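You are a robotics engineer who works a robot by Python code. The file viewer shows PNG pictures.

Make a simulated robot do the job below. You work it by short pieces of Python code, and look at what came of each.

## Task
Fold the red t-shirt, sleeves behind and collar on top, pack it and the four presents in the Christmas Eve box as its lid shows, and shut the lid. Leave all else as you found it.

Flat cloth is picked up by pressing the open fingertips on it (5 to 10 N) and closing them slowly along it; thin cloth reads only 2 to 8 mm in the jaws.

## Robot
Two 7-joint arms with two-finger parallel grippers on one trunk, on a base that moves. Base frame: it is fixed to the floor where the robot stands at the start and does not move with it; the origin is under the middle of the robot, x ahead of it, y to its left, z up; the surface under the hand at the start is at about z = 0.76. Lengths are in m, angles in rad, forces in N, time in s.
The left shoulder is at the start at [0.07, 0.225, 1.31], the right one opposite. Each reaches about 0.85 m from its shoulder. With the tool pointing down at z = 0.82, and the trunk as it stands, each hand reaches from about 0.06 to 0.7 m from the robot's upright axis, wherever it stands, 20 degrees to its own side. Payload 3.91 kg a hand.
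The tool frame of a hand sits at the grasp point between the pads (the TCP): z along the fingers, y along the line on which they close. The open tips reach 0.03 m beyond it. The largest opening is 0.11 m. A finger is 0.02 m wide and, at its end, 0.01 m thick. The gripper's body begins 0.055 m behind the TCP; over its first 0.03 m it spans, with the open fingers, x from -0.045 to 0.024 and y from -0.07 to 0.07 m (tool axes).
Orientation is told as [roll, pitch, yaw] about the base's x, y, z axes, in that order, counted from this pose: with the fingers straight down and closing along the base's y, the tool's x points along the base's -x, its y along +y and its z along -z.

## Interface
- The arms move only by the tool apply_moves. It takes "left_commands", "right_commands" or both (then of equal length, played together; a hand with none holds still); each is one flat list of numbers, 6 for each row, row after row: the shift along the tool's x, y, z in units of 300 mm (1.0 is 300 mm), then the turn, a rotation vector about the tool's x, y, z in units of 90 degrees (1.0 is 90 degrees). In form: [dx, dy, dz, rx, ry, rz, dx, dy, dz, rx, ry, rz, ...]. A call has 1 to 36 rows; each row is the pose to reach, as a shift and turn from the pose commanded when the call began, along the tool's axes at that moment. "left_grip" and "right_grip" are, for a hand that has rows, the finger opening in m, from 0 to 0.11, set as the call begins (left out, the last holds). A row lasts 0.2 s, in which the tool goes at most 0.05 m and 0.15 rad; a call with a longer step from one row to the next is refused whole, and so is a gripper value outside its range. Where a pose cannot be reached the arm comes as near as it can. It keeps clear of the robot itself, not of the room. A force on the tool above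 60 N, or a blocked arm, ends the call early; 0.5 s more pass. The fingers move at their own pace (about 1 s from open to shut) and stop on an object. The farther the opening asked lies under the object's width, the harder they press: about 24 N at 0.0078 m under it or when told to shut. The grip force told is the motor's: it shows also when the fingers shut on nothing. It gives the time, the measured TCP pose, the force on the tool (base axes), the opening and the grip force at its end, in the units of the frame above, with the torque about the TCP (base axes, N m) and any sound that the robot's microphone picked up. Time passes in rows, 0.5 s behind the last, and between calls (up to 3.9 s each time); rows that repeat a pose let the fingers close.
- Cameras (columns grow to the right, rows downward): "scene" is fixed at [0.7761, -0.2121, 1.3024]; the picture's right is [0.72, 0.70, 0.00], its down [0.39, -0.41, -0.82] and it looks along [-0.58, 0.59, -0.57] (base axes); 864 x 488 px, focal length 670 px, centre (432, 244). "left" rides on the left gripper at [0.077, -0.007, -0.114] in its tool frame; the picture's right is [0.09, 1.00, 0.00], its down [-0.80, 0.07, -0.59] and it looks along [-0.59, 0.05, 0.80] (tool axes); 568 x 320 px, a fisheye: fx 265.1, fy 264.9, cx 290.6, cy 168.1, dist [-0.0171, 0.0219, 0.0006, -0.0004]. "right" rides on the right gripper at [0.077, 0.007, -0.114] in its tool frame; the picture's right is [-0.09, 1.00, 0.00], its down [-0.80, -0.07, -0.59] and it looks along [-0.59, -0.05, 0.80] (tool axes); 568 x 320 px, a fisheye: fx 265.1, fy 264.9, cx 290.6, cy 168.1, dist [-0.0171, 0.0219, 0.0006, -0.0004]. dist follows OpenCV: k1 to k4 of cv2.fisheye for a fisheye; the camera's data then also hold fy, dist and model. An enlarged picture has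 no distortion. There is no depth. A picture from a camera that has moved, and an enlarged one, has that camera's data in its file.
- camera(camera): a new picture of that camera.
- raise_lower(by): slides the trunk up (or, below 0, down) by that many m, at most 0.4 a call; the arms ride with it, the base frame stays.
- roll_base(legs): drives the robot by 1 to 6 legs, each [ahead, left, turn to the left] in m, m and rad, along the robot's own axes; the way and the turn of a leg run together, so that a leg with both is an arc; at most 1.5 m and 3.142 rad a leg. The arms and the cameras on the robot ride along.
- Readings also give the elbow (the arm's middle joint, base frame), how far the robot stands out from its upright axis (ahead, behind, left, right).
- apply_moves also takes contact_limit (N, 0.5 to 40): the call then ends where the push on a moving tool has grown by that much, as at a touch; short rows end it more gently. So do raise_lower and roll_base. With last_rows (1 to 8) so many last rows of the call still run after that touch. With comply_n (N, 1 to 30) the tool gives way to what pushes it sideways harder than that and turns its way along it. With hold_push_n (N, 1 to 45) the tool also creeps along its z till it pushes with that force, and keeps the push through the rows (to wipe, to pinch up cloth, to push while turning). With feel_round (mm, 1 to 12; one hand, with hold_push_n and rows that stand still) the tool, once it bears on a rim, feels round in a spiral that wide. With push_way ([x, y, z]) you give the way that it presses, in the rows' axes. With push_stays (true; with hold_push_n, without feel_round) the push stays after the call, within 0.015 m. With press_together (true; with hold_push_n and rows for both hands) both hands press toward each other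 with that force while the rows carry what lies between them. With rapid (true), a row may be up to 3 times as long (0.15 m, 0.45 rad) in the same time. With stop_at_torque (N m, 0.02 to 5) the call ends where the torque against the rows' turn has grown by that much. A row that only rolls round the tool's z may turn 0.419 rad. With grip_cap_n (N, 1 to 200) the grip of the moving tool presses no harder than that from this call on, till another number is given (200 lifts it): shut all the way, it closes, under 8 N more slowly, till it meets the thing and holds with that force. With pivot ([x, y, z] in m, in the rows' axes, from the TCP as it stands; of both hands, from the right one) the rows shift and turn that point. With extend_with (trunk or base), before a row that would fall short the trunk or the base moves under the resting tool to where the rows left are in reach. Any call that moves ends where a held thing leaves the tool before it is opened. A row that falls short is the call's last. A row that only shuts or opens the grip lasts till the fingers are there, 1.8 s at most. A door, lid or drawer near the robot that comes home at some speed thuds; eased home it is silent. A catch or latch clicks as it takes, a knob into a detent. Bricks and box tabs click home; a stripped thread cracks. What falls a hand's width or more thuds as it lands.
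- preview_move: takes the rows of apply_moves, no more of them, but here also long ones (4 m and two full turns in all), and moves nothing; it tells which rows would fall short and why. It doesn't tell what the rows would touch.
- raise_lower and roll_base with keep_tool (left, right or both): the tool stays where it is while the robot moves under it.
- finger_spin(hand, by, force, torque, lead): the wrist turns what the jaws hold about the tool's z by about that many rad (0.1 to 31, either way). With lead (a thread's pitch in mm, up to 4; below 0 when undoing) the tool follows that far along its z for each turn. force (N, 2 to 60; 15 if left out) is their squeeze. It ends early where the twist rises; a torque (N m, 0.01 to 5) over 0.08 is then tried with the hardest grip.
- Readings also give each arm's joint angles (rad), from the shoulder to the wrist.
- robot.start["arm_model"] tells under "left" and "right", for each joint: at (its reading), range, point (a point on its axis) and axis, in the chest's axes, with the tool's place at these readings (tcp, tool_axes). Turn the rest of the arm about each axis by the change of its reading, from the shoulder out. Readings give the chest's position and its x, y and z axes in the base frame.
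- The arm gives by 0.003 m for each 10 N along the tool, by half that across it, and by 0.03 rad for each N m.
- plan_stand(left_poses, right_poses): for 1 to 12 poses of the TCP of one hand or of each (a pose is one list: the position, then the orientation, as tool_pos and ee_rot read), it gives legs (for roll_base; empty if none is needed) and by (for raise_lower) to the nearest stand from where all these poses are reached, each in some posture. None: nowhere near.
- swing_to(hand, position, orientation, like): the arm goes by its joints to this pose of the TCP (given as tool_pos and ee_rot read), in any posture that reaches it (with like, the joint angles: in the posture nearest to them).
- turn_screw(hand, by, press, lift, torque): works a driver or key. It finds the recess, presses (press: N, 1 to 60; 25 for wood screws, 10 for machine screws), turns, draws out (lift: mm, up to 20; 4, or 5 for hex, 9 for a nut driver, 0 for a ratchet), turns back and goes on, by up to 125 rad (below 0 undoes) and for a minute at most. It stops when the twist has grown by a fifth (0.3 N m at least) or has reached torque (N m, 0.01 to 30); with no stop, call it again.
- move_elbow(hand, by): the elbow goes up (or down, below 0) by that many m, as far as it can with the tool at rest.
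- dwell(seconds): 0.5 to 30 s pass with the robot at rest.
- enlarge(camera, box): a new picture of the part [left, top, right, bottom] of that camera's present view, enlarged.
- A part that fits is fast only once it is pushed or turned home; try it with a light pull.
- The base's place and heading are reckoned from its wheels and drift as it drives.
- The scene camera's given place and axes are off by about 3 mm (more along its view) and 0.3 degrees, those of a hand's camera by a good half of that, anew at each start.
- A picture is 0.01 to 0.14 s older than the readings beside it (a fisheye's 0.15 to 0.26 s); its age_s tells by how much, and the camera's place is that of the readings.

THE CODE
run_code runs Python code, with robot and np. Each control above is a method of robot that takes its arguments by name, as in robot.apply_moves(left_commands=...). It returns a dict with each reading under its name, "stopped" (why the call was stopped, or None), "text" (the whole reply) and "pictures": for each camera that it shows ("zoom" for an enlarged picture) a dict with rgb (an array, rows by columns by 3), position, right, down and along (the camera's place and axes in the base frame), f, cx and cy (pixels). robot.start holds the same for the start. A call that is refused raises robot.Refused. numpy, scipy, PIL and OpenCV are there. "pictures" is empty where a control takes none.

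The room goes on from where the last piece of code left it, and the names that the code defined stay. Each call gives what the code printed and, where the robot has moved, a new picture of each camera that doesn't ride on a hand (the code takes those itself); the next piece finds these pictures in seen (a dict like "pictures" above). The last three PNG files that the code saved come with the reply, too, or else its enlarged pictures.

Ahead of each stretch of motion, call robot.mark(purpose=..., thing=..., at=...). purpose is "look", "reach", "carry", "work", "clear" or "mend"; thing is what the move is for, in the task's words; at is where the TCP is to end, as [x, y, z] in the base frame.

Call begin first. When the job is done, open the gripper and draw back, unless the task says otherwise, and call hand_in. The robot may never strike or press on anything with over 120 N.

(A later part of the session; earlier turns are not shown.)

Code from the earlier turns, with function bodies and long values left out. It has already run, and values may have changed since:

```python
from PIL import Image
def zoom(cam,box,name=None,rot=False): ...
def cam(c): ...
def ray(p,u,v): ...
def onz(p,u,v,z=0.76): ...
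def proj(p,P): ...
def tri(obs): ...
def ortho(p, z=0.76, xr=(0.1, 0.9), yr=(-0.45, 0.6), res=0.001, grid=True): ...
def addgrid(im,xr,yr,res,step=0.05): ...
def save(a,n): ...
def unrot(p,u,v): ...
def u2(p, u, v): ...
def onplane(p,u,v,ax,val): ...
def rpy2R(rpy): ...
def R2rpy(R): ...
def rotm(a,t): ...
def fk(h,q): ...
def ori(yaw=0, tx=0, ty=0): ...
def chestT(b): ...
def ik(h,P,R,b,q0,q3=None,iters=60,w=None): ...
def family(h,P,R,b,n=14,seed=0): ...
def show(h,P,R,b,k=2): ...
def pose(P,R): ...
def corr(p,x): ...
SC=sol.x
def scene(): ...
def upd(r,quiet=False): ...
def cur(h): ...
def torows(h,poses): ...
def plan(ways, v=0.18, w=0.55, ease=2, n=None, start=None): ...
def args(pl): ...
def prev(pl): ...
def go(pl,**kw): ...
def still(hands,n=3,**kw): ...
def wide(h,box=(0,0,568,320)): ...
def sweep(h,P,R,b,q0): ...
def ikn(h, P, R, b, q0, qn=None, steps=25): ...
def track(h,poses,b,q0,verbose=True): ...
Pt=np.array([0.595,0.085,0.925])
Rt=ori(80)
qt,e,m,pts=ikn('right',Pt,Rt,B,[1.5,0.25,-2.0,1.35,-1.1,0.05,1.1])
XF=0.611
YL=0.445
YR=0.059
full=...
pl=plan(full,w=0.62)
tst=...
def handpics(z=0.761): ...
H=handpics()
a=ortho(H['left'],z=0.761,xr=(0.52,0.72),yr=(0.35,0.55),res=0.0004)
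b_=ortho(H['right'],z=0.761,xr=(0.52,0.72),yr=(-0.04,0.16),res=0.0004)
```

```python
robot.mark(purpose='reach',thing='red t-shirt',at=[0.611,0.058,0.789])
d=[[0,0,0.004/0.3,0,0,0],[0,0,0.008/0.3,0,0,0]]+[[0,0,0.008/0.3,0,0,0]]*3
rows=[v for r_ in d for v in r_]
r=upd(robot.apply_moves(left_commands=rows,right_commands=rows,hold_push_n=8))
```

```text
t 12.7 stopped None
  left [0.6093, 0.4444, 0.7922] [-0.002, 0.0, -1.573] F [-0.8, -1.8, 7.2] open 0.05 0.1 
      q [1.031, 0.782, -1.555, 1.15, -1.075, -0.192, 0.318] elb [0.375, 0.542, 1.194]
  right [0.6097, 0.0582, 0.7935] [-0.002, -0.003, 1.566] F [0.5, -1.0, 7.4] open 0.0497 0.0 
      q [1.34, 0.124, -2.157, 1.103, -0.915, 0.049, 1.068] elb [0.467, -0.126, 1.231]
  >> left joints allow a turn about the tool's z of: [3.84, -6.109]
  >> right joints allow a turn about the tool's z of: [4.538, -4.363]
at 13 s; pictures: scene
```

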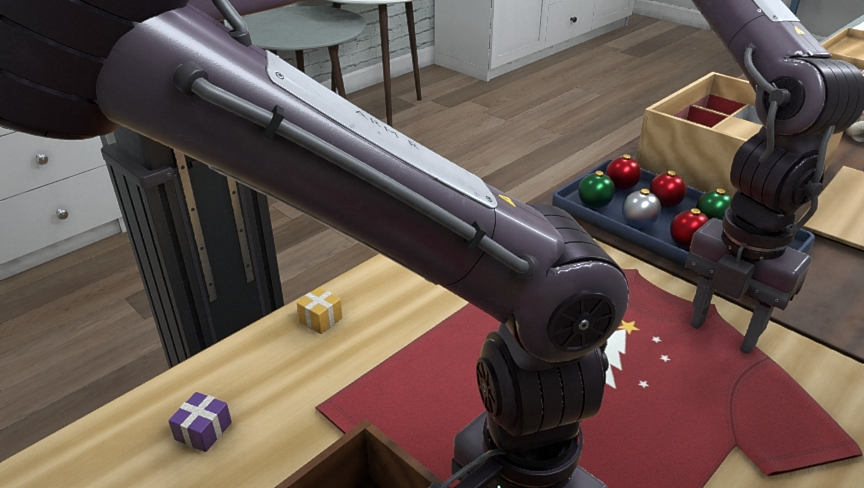

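```python
r=still(['left','right'],n=7,left_grip=0.0,right_grip=0.0,hold_push_n=8,grip_cap_n=24)
H=handpics()
zoom('scene',[640,260,820,380],'c.png')
```

```text
t 19.1 stopped None
  left [0.6099, 0.4439, 0.7923] [0.004, 0.002, -1.567] F [1.4, 0.3, 8.2] open 0.0068 9.6 
      q [1.03, 0.785, -1.552, 1.161, -1.072, -0.202, 0.326] elb [0.374, 0.543, 1.194]
  right [0.6111, 0.0587, 0.7936] [-0.007, 0.0, 1.564] F [1.3, -0.9, 7.9] open 0.0047 8.2 
      q [1.34, 0.12, -2.157, 1.101, -0.918, 0.044, 1.072] elb [0.468, -0.125, 1.231]
  >> left joints allow a turn about the tool's z of: [3.84, -6.109]
  >> right joints allow a turn about the tool's z of: [4.538, -4.363]
at 19 s; pictures: scene, a.png, b.png, c.png
```

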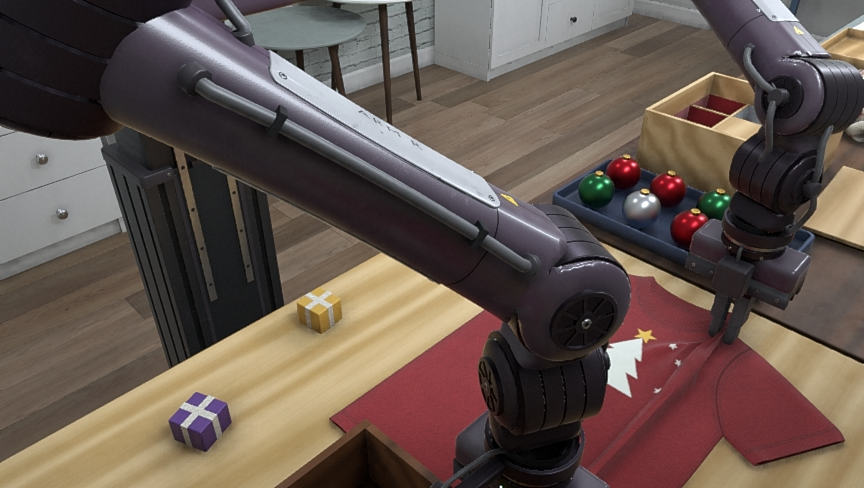

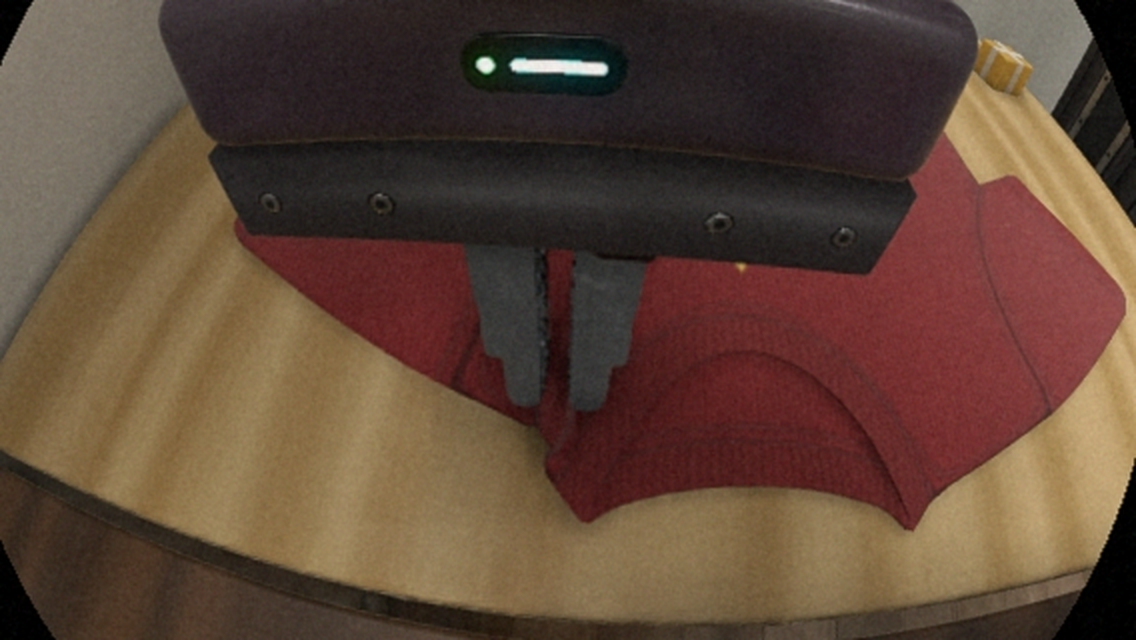

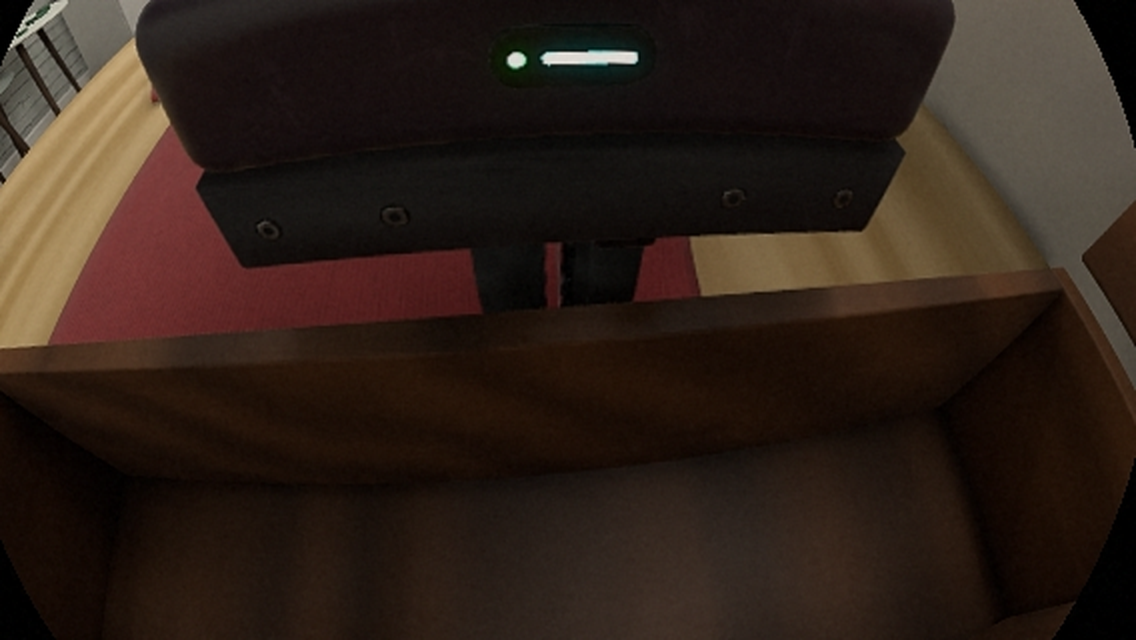

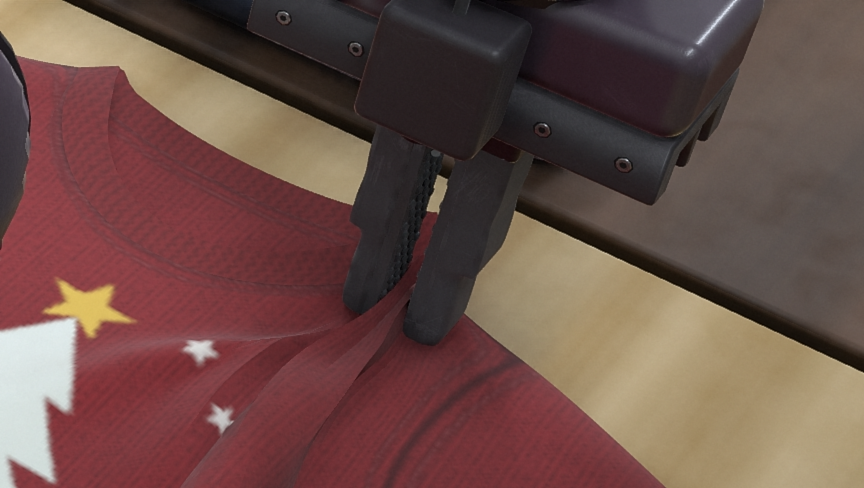

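```python
S=scene(); print('hem corner',onz(S,317,407,0.762),onz(S,331,420,0.762))
robot.mark(purpose='work',thing='red t-shirt',at=[0.72,0.074,1.16])
pl=plan({'left':[([0.613,0.4455,0.84],ori(-90)),([0.62,0.452,0.92],ori(-90))],'right':[([0.613,0.059,0.84],ori(90)),([0.62,0.064,0.92],ori(90))]},v=0.12)
r=go(pl,left_grip=0.0,right_grip=0.0,grip_cap_n=200)
H=handpics()
```

```text
hem corner [0.35995759 0.04381677 0.762     ] [0.38397642 0.04322113 0.762     ]
t 21.2 stopped None
  left [0.6196, 0.4523, 0.9158] [-0.002, -0.002, -1.58] F [0.0, -0.6, -0.5] open 0.0065 9.4 
      q [1.244, 0.932, -1.501, 1.405, -1.342, -0.159, 0.442] elb [0.365, 0.574, 1.249]
  right [0.6201, 0.064, 0.9163] [0.007, 0.002, 1.574] F [1.8, 1.2, -0.8] open 0.0043 6.7 
      q [1.585, 0.225, -2.037, 1.36, -1.121, 0.11, 1.15] elb [0.475, -0.155, 1.305]
  >> left joints allow a turn about the tool's z of: [3.665, -2.618]
  >> right joints allow a turn about the tool's z of: [2.094, -4.363]
at 22 s; pictures: scene, a.png, b.png
```

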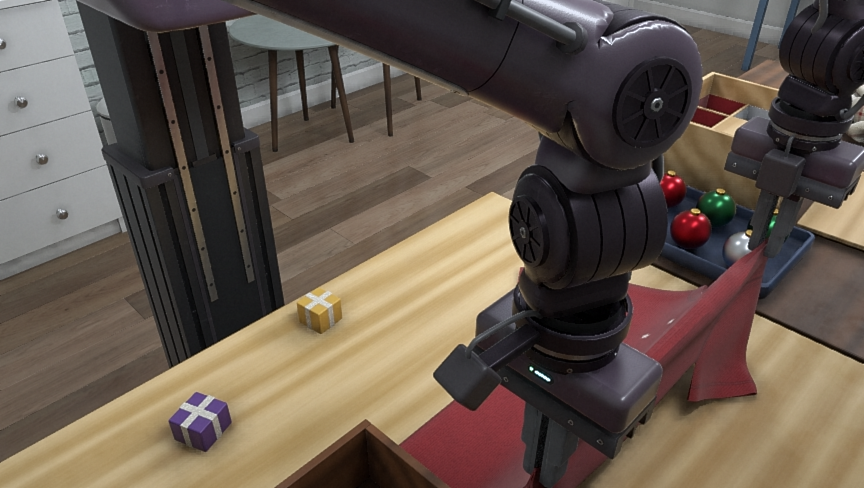

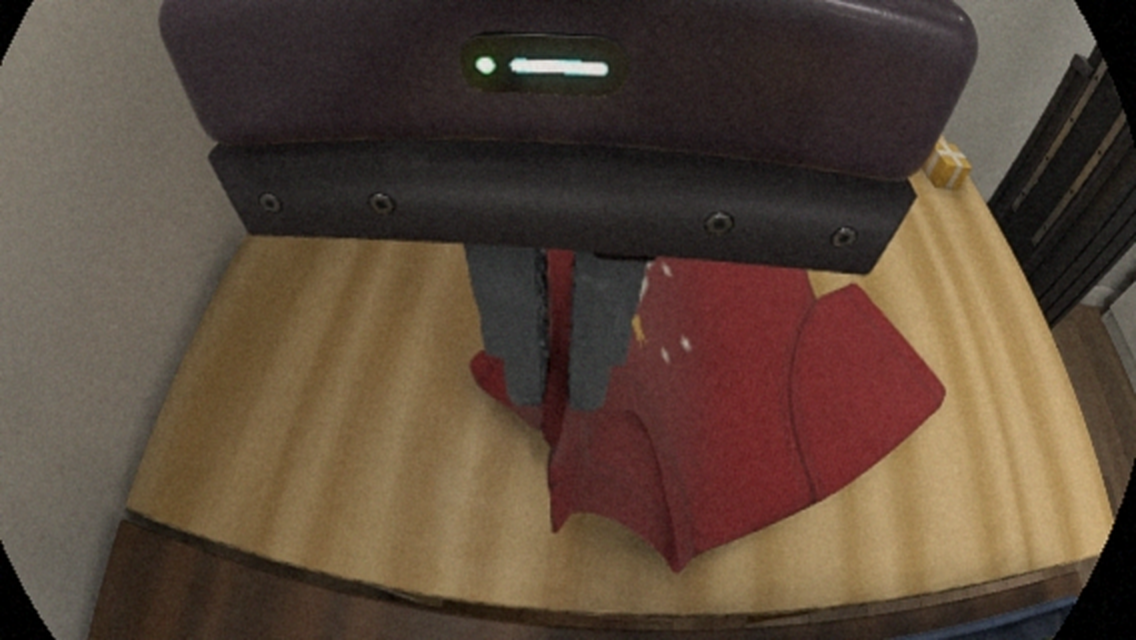

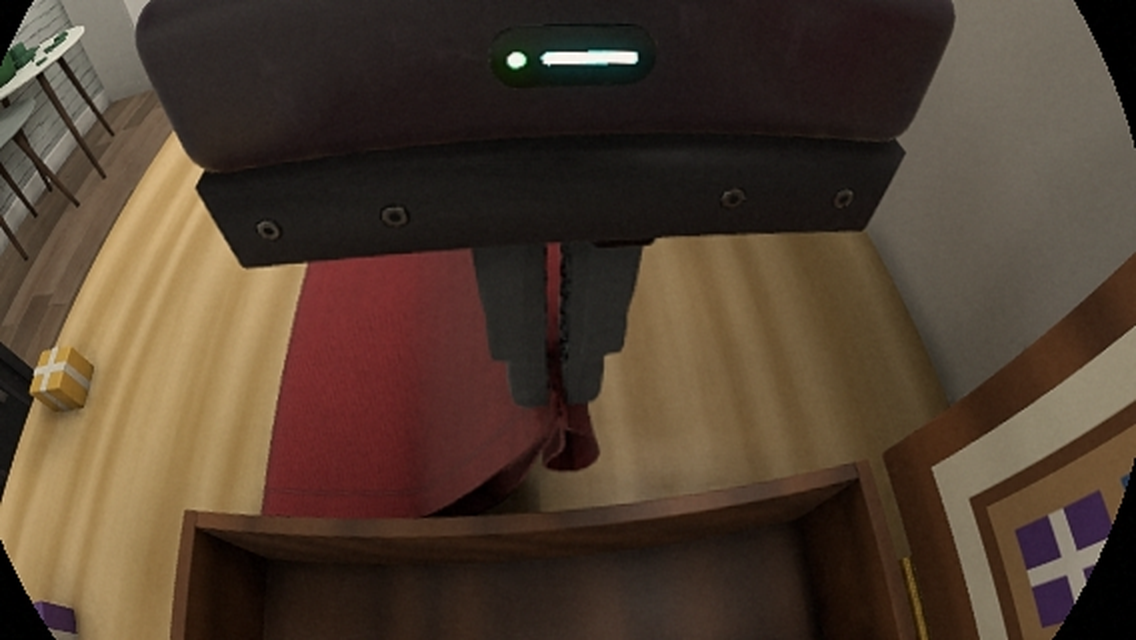

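```python
p=zoom('right',[250,40,370,140]); Image.fromarray(p['rgb']).rotate(180).resize((1000,1000),Image.LANCZOS).save('a.png')
p=zoom('left',[210,20,350,140]); Image.fromarray(p['rgb']).rotate(180).resize((1000,1000),Image.LANCZOS).save('b.png')
zoom('scene',[560,230,800,488],'c.png')
```

```text
at 22 s; pictures: a.png, b.png, c.png
```

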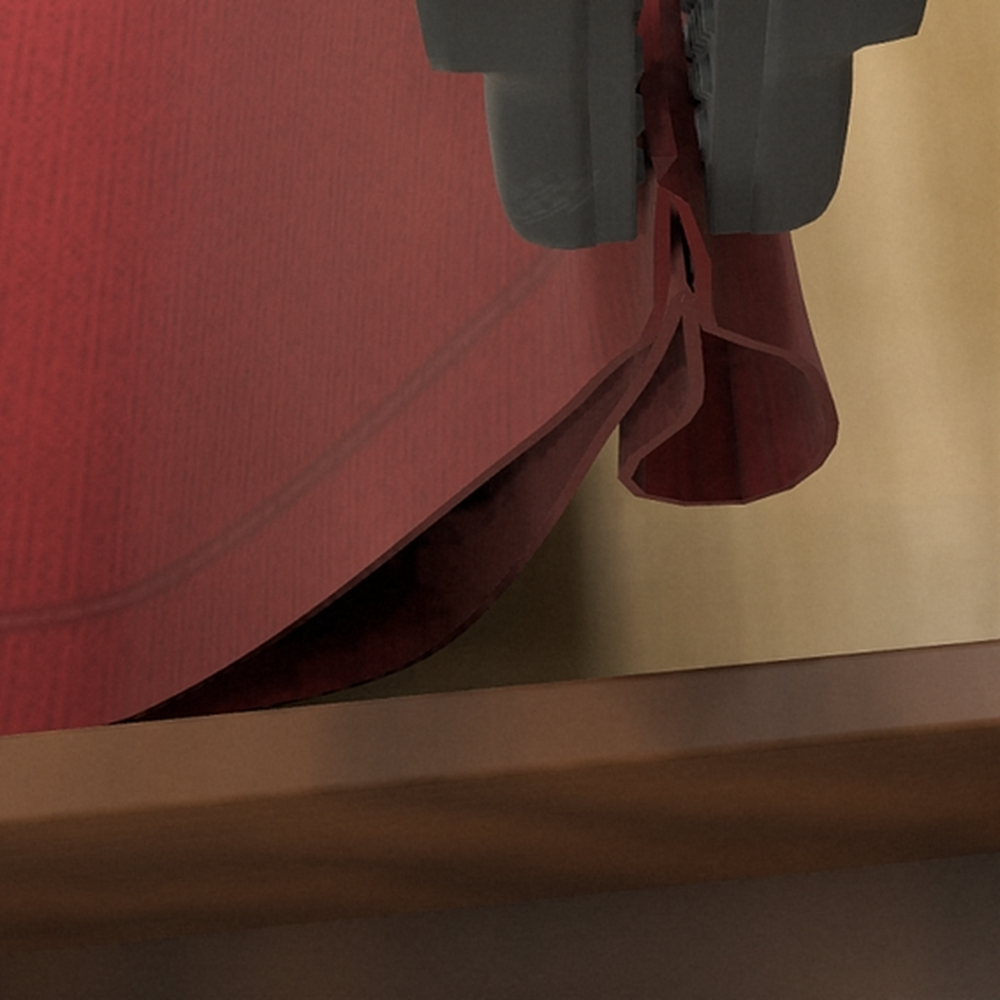

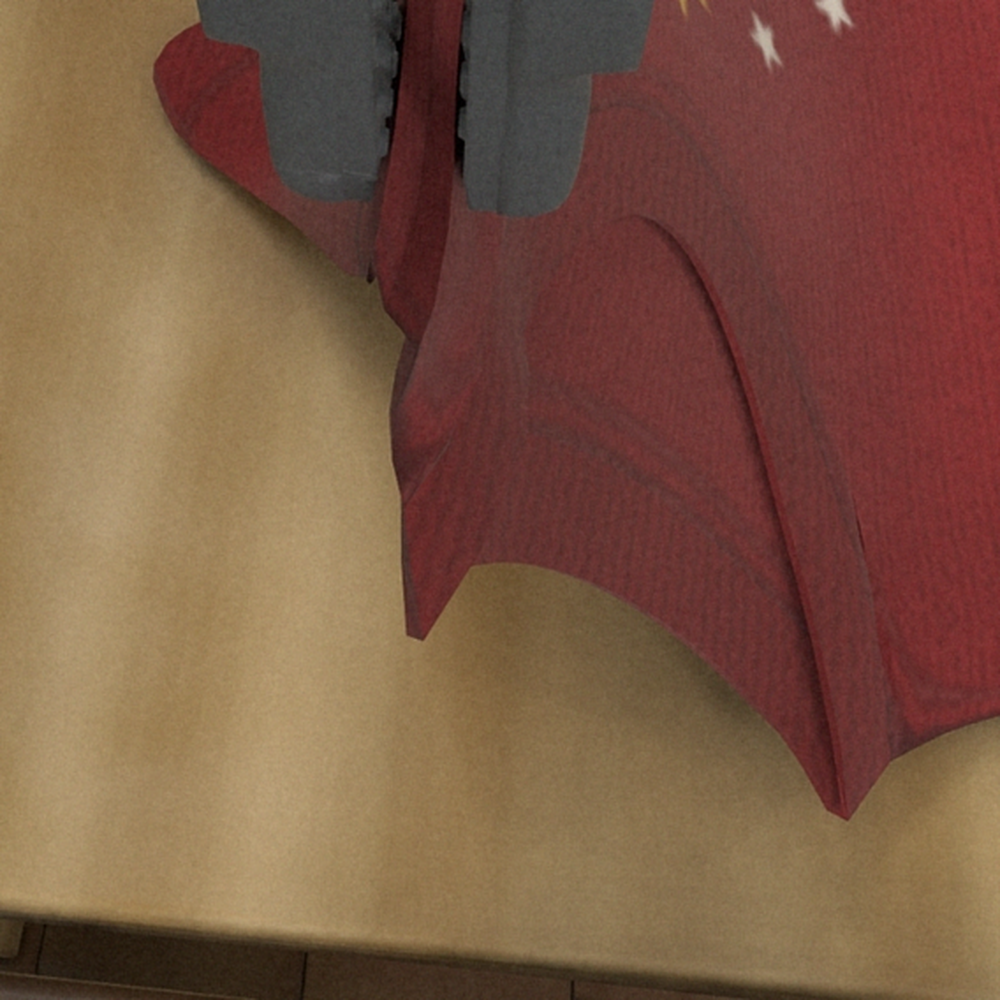

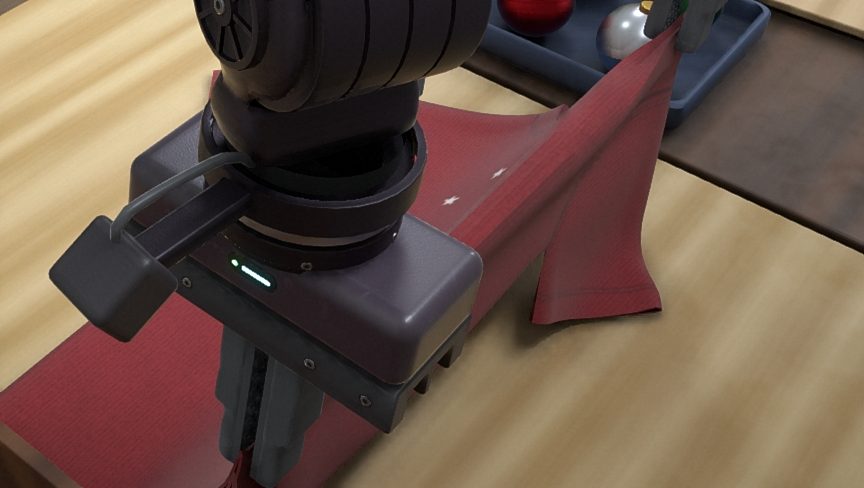

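```python
YL2,YR2=0.4615,0.073
pl=plan({'left':[([0.66,0.458,1.03],ori(-90)),([0.725,YL2,1.15],ori(-90))],'right':[([0.66,0.0695,1.03],ori(90)),([0.725,YR2,1.15],ori(90))]},v=0.14)
prev(pl)
r=go(pl)
H=handpics()
```

```text
preview rows 12 : every row is in reach
t 25.3 stopped None
  left [0.7252, 0.4624, 1.1498] [-0.002, -0.004, -1.571] F [1.1, 0.6, -2.1] open 0.0065 9.6 
      q [2.08, 0.496, -2.358, 0.977, -1.393, 0.656, 0.365] elb [0.423, 0.475, 1.43]
  right [0.7243, 0.0714, 1.1503] [0.0, -0.007, 1.574] F [3.0, 0.9, -0.4] open 0.0043 6.9 
      q [2.032, -0.058, -2.246, 0.892, -1.311, 0.791, 0.89] elb [0.451, -0.072, 1.432]
  >> left joints allow a turn about the tool's z of: [3.491, -2.618]
  >> right joints allow a turn about the tool's z of: [2.269, -4.189]
at 26 s; pictures: scene, a.png, b.png
```

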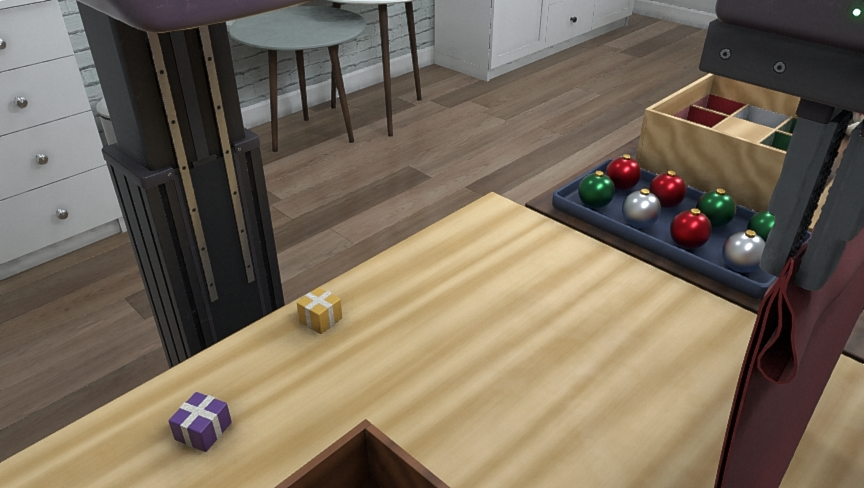

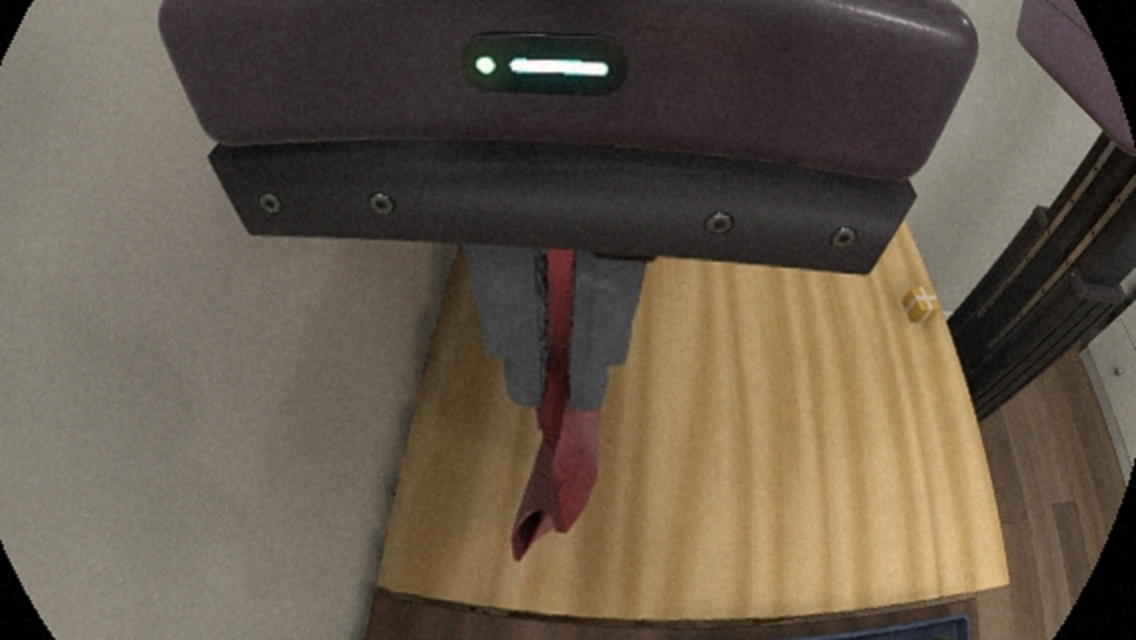

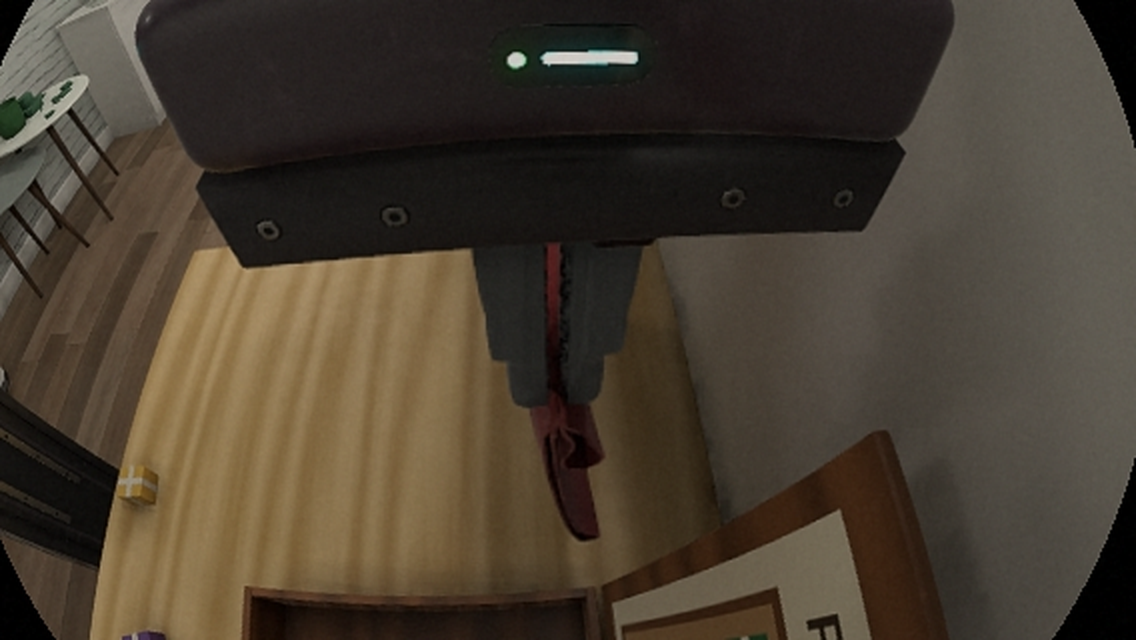

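```python
def tip(P,R): return (np.asarray(P,float)-0.03*R[:,2],R)
robot.mark(purpose='work',thing='red t-shirt',at=[0.36,0.073,0.80])
way=[(0.695,1.098,0),(0.60,1.005,0),(0.50,0.905,10),(0.42,0.822,25),(0.372,0.777,35)]
pl=plan({h:[tip([x,y,z],ori(yw,t)) for x,z,t in way] for h,y,yw in(('left',YL2,-90),('right',YR2,90))},v=0.14)
r=prev(pl)
if 'every row' in r['text']:
    r=go(pl)
    H=handpics()
    save(ortho(scene(),z=0.763,xr=(0.2,0.85),yr=(-0.1,0.6)),'c.png')
```

```text
preview rows 21 : every row is in reach
t 31.4 stopped None
  left [0.3559, 0.4613, 0.8012] [0.613, 0.004, -1.562] F [-1.5, 0.9, -1.3] open 0.005 23.9 
      q [0.604, 1.407, -2.166, 2.037, 0.717, -0.546, -0.302] elb [0.208, 0.639, 1.25]
  right [0.3553, 0.0725, 0.8014] [-0.609, 0.005, 1.565] F [0.5, 0.9, -1.3] open 0.004 6.5 
      q [1.124, -0.208, -2.484, 1.833, -1.468, -1.107, 2.498] elb [0.434, -0.031, 1.17]
  >> left joints allow a turn about the tool's z of: [2.618, -3.316]
  >> right joints allow a turn about the tool's z of: [0.524, -5.585]
at 32 s; pictures: scene, a.png, b.png, c.png
```

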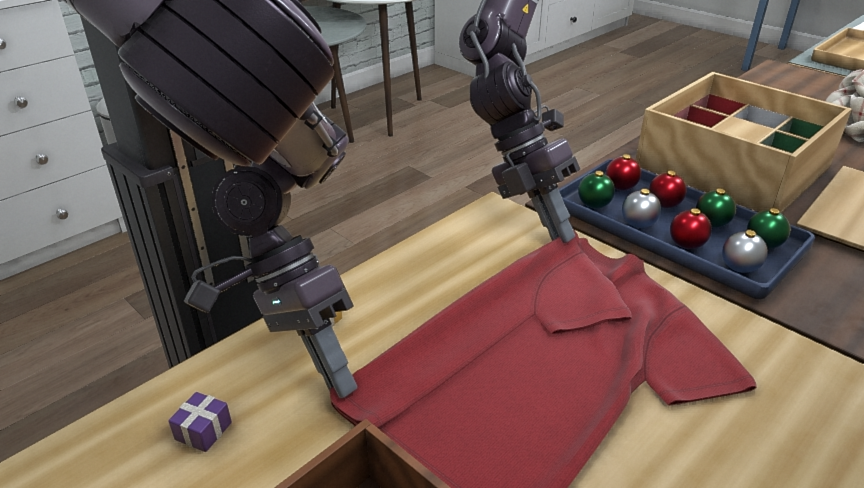

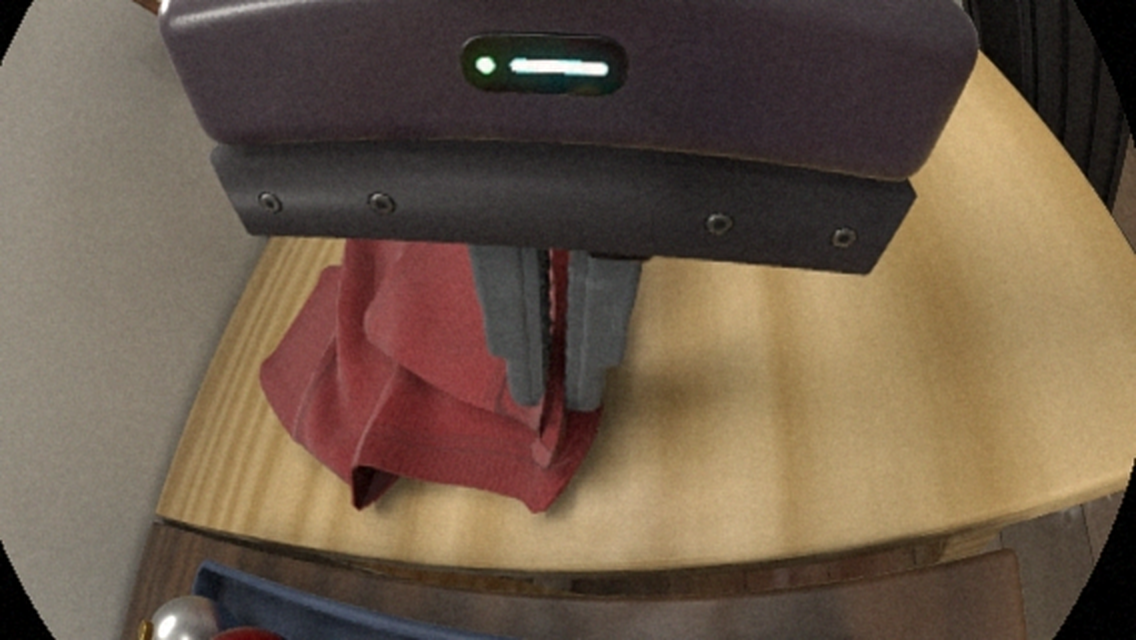

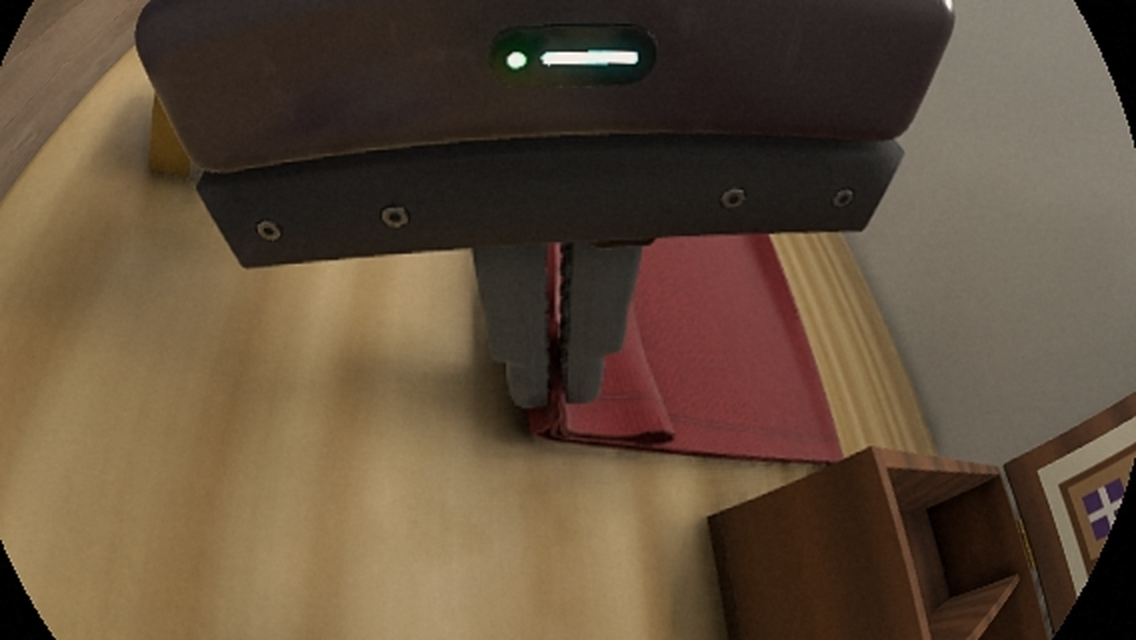

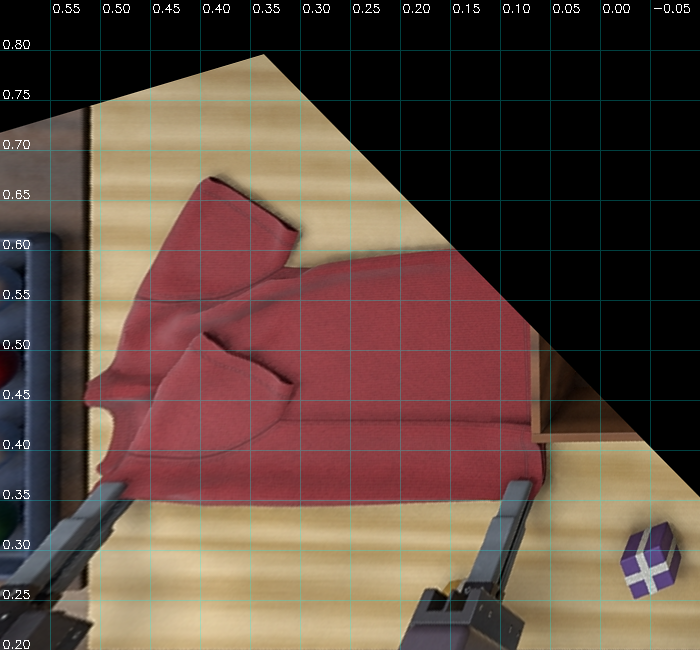

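```python
Z1=corr(zoom('scene',[520,220,770,410],'a.png'),SC)
Z2=zoom('left',[270,40,450,210]); Image.fromarray(Z2['rgb']).rotate(180).resize((1136,1136),Image.LANCZOS).save('b.png')
Z3=zoom('right',[120,60,330,220]); Image.fromarray(Z3['rgb']).rotate(180).resize((1136,1136),Image.LANCZOS).save('c.png')
```

```text
at 32 s; pictures: a.png, b.png, c.png
```

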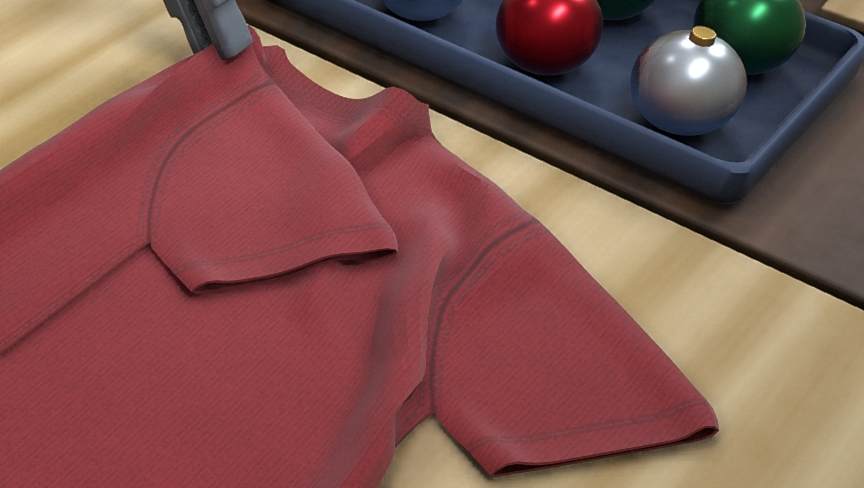

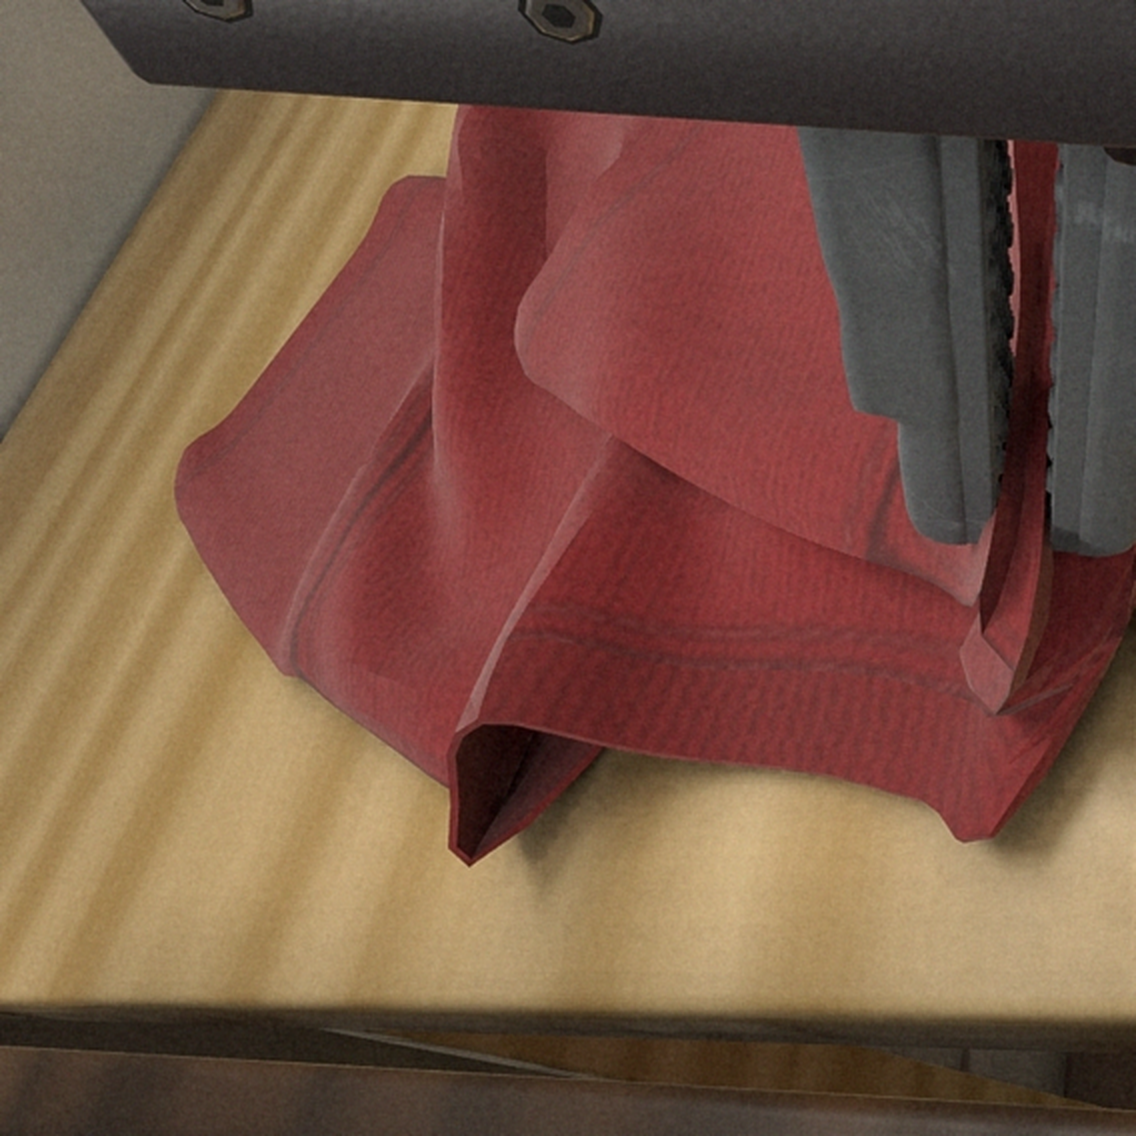

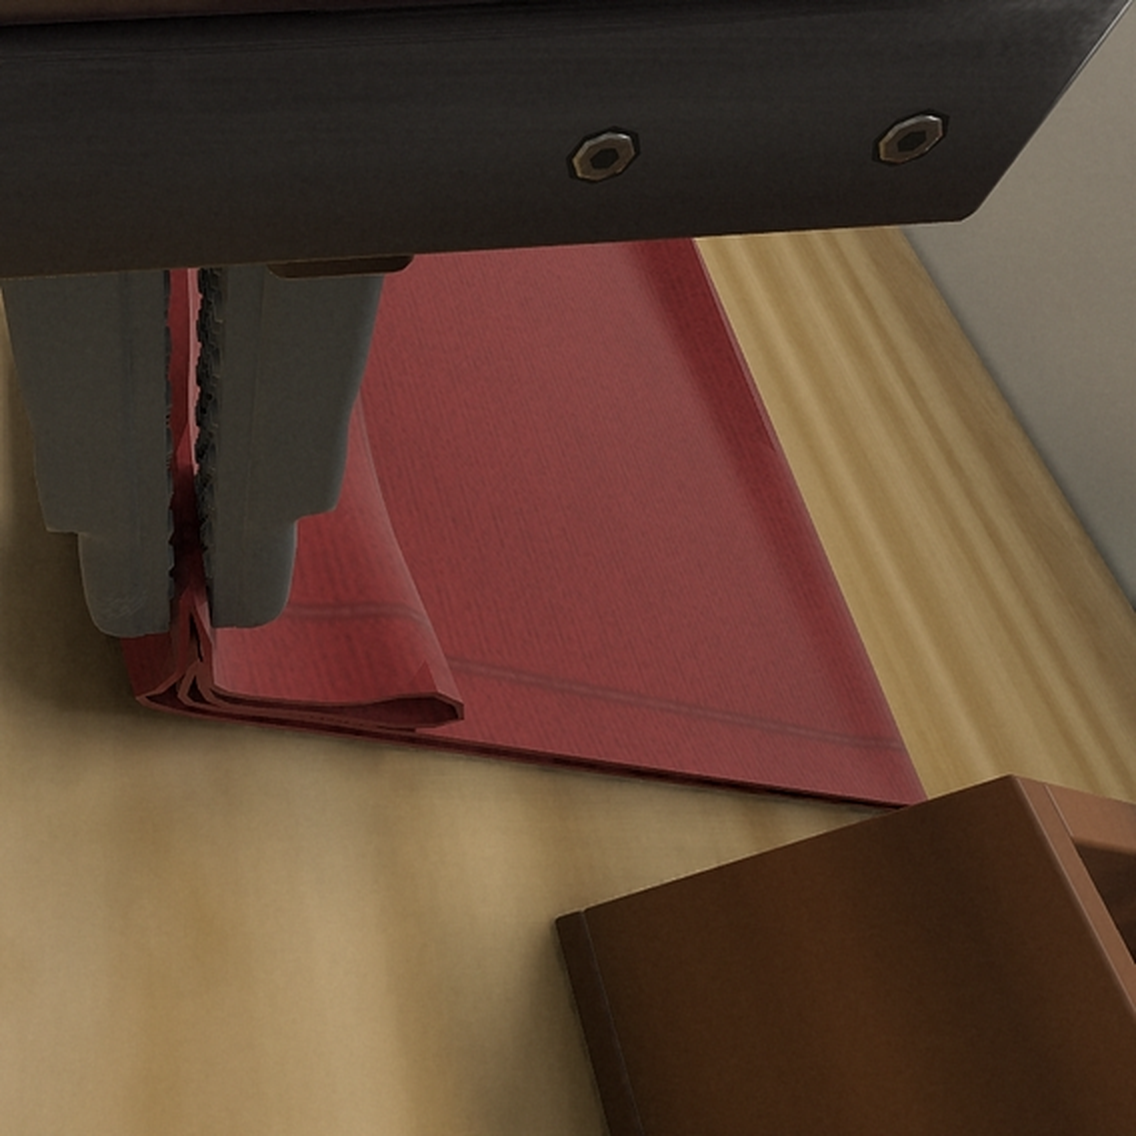

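```python
robot.mark(purpose='work',thing='red t-shirt',at=[0.322,0.073,0.802])
pl=plan({h:[tip([0.338,y,0.776],ori(yw,32))] for h,y,yw in(('left',YL2,-90),('right',YR2,90))},v=0.08,ease=1)
r=prev(pl)
if 'every row' in r['text']:
    r=go(pl)
    Z1=corr(zoom('scene',[480,200,770,410],'a.png'),SC)
    Z2=zoom('left',[230,40,450,210]); Image.fromarray(Z2['rgb']).rotate(180).resize((900,900),Image.LANCZOS).save('b.png')
    Z3=zoom('right',[120,60,330,220]); Image.fromarray(Z3['rgb']).rotate(180).resize((900,900),Image.LANCZOS).save('c.png')
```

```text
preview rows 4 : every row is in reach
t 32.8 stopped None
  left [0.3215, 0.4614, 0.8009] [0.56, 0.003, -1.571] F [0.7, 1.1, -0.9] open 0.005 24.0 
      q [0.565, 1.429, -2.204, 2.063, 0.744, -0.532, -0.33] elb [0.202, 0.64, 1.255]
  right [0.3231, 0.0726, 0.8007] [-0.562, 0.0, 1.576] F [0.8, -1.1, 0.1] open 0.004 6.7 
      q [1.126, -0.332, -2.566, 1.864, -1.466, -1.025, 2.635] elb [0.424, 0.003, 1.175]
  >> left joints allow a turn about the tool's z of: [2.618, -3.316]
  >> right joints allow a turn about the tool's z of: [0.349, -5.585]
at 33 s; pictures: scene, a.png, b.png, c.png
```

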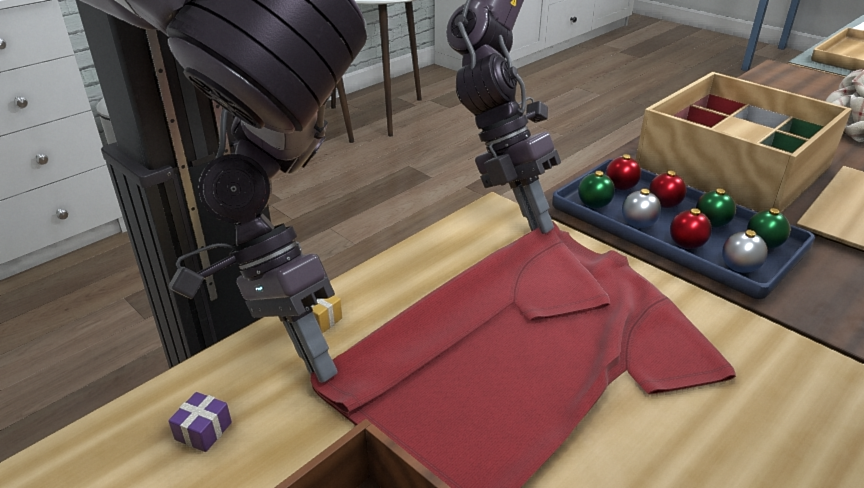

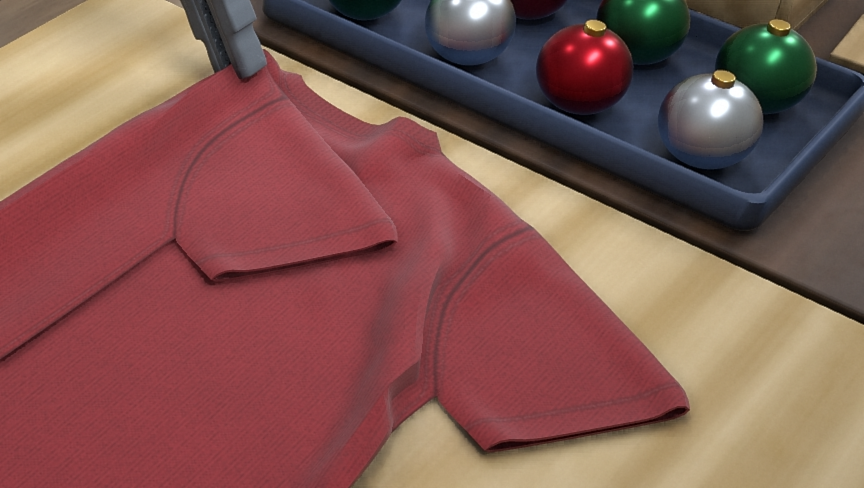

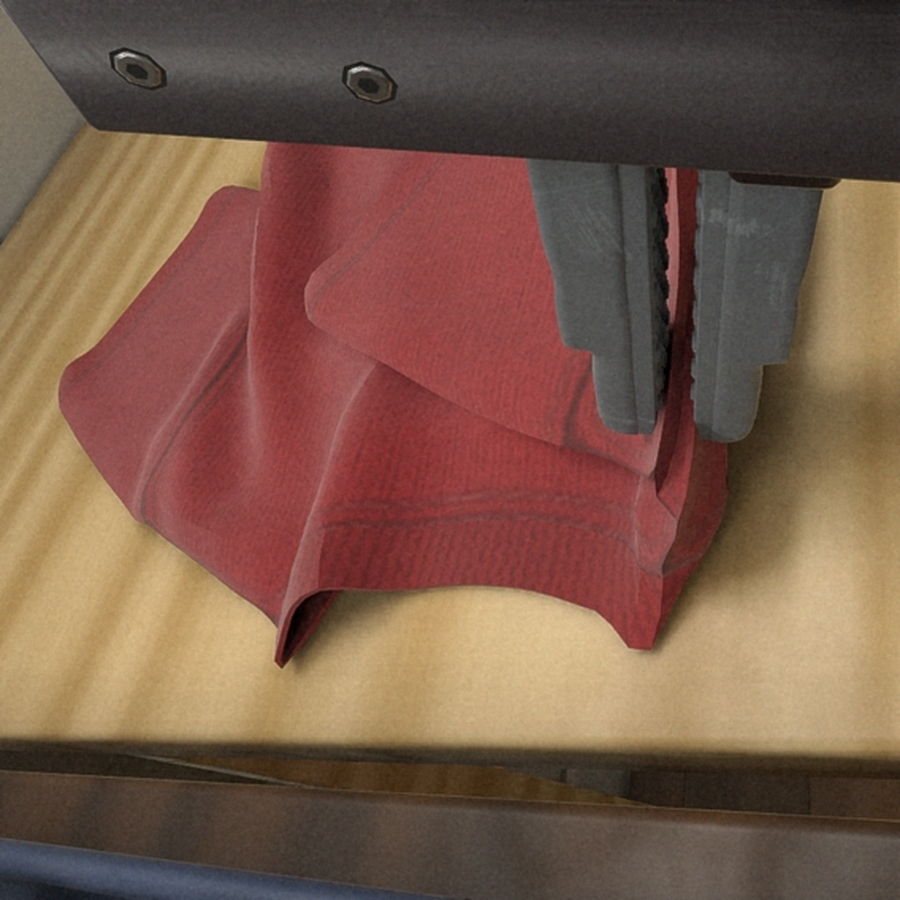

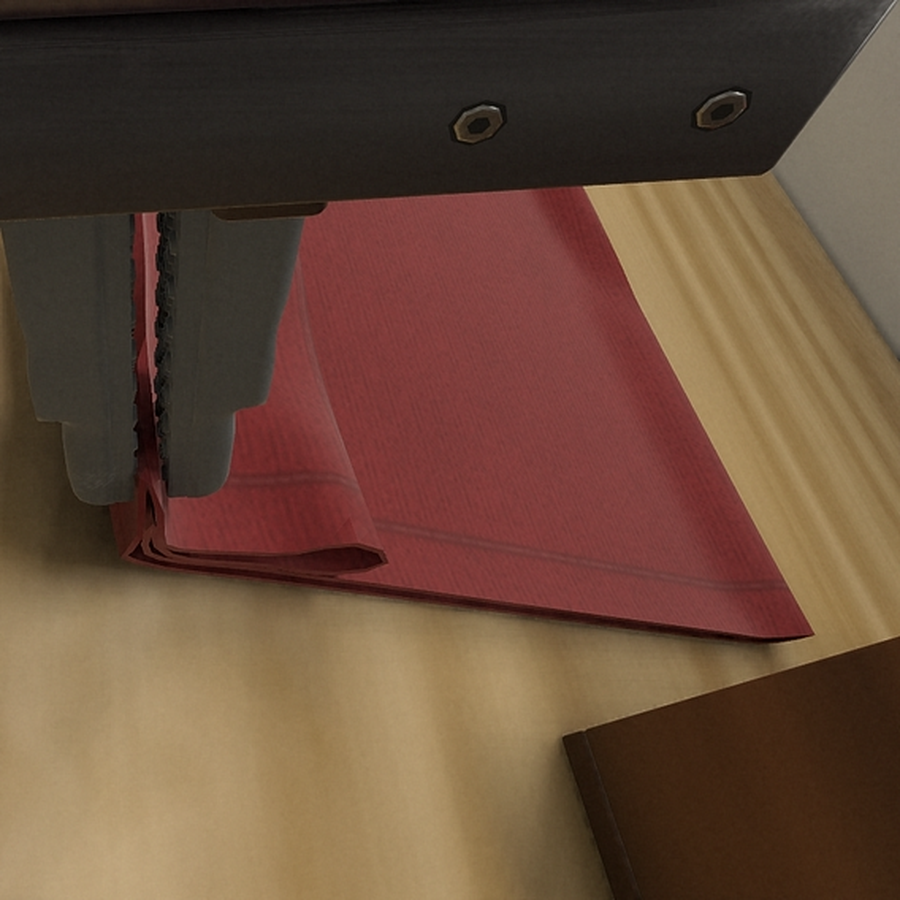

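```python
def un(p,u,v,size): 
    s=568/size; return (p,567-((u+0.5)*s-0.5),567-((v+0.5)*s-0.5))
print('hem far corner',onz(*un(Z3,812,636,900),0.764),'hem near',onz(*un(Z3,122,558,900),0.765),'flap edge',onz(*un(Z3,386,558,900),0.77))
print('side edge',onz(*un(Z3,700,420,900),0.768),onz(*un(Z3,640,300,900),0.768))
for n,(u,v) in dict(cufftop=(689,408),cuffbot=(486,450),armpit=(437,401),shoulder=(532,228),neck=(438,140),s1top=(396,241),s1bot=(211,281)).items(): print(n,onz(Z1,u,v,0.764).round(4))
save(ortho(scene(),z=0.764,xr=(0.25,0.75),yr=(0.0,0.55),res=0.0005),'a.png')
```

```text
hem far corner [0.58551421 0.06939817 0.764     ] hem near [0.33817351 0.0576845  0.765     ] flap edge [0.39834473 0.06455741 0.77      ]
side edge [0.57361987 0.14054642 0.768     ] [0.57421741 0.19280024 0.768     ]
cufftop [0.6513 0.3907 0.764 ]
cuffbot [0.5968 0.3002 0.764 ]
armpit [0.5645 0.3117 0.764 ]
shoulder [0.5327 0.4614 0.764 ]
neck [0.4535 0.4972 0.764 ]
s1top [0.4863 0.4003 0.764 ]
s1bot [0.4358 0.3052 0.764 ]
at 33 s; pictures: a.png
```

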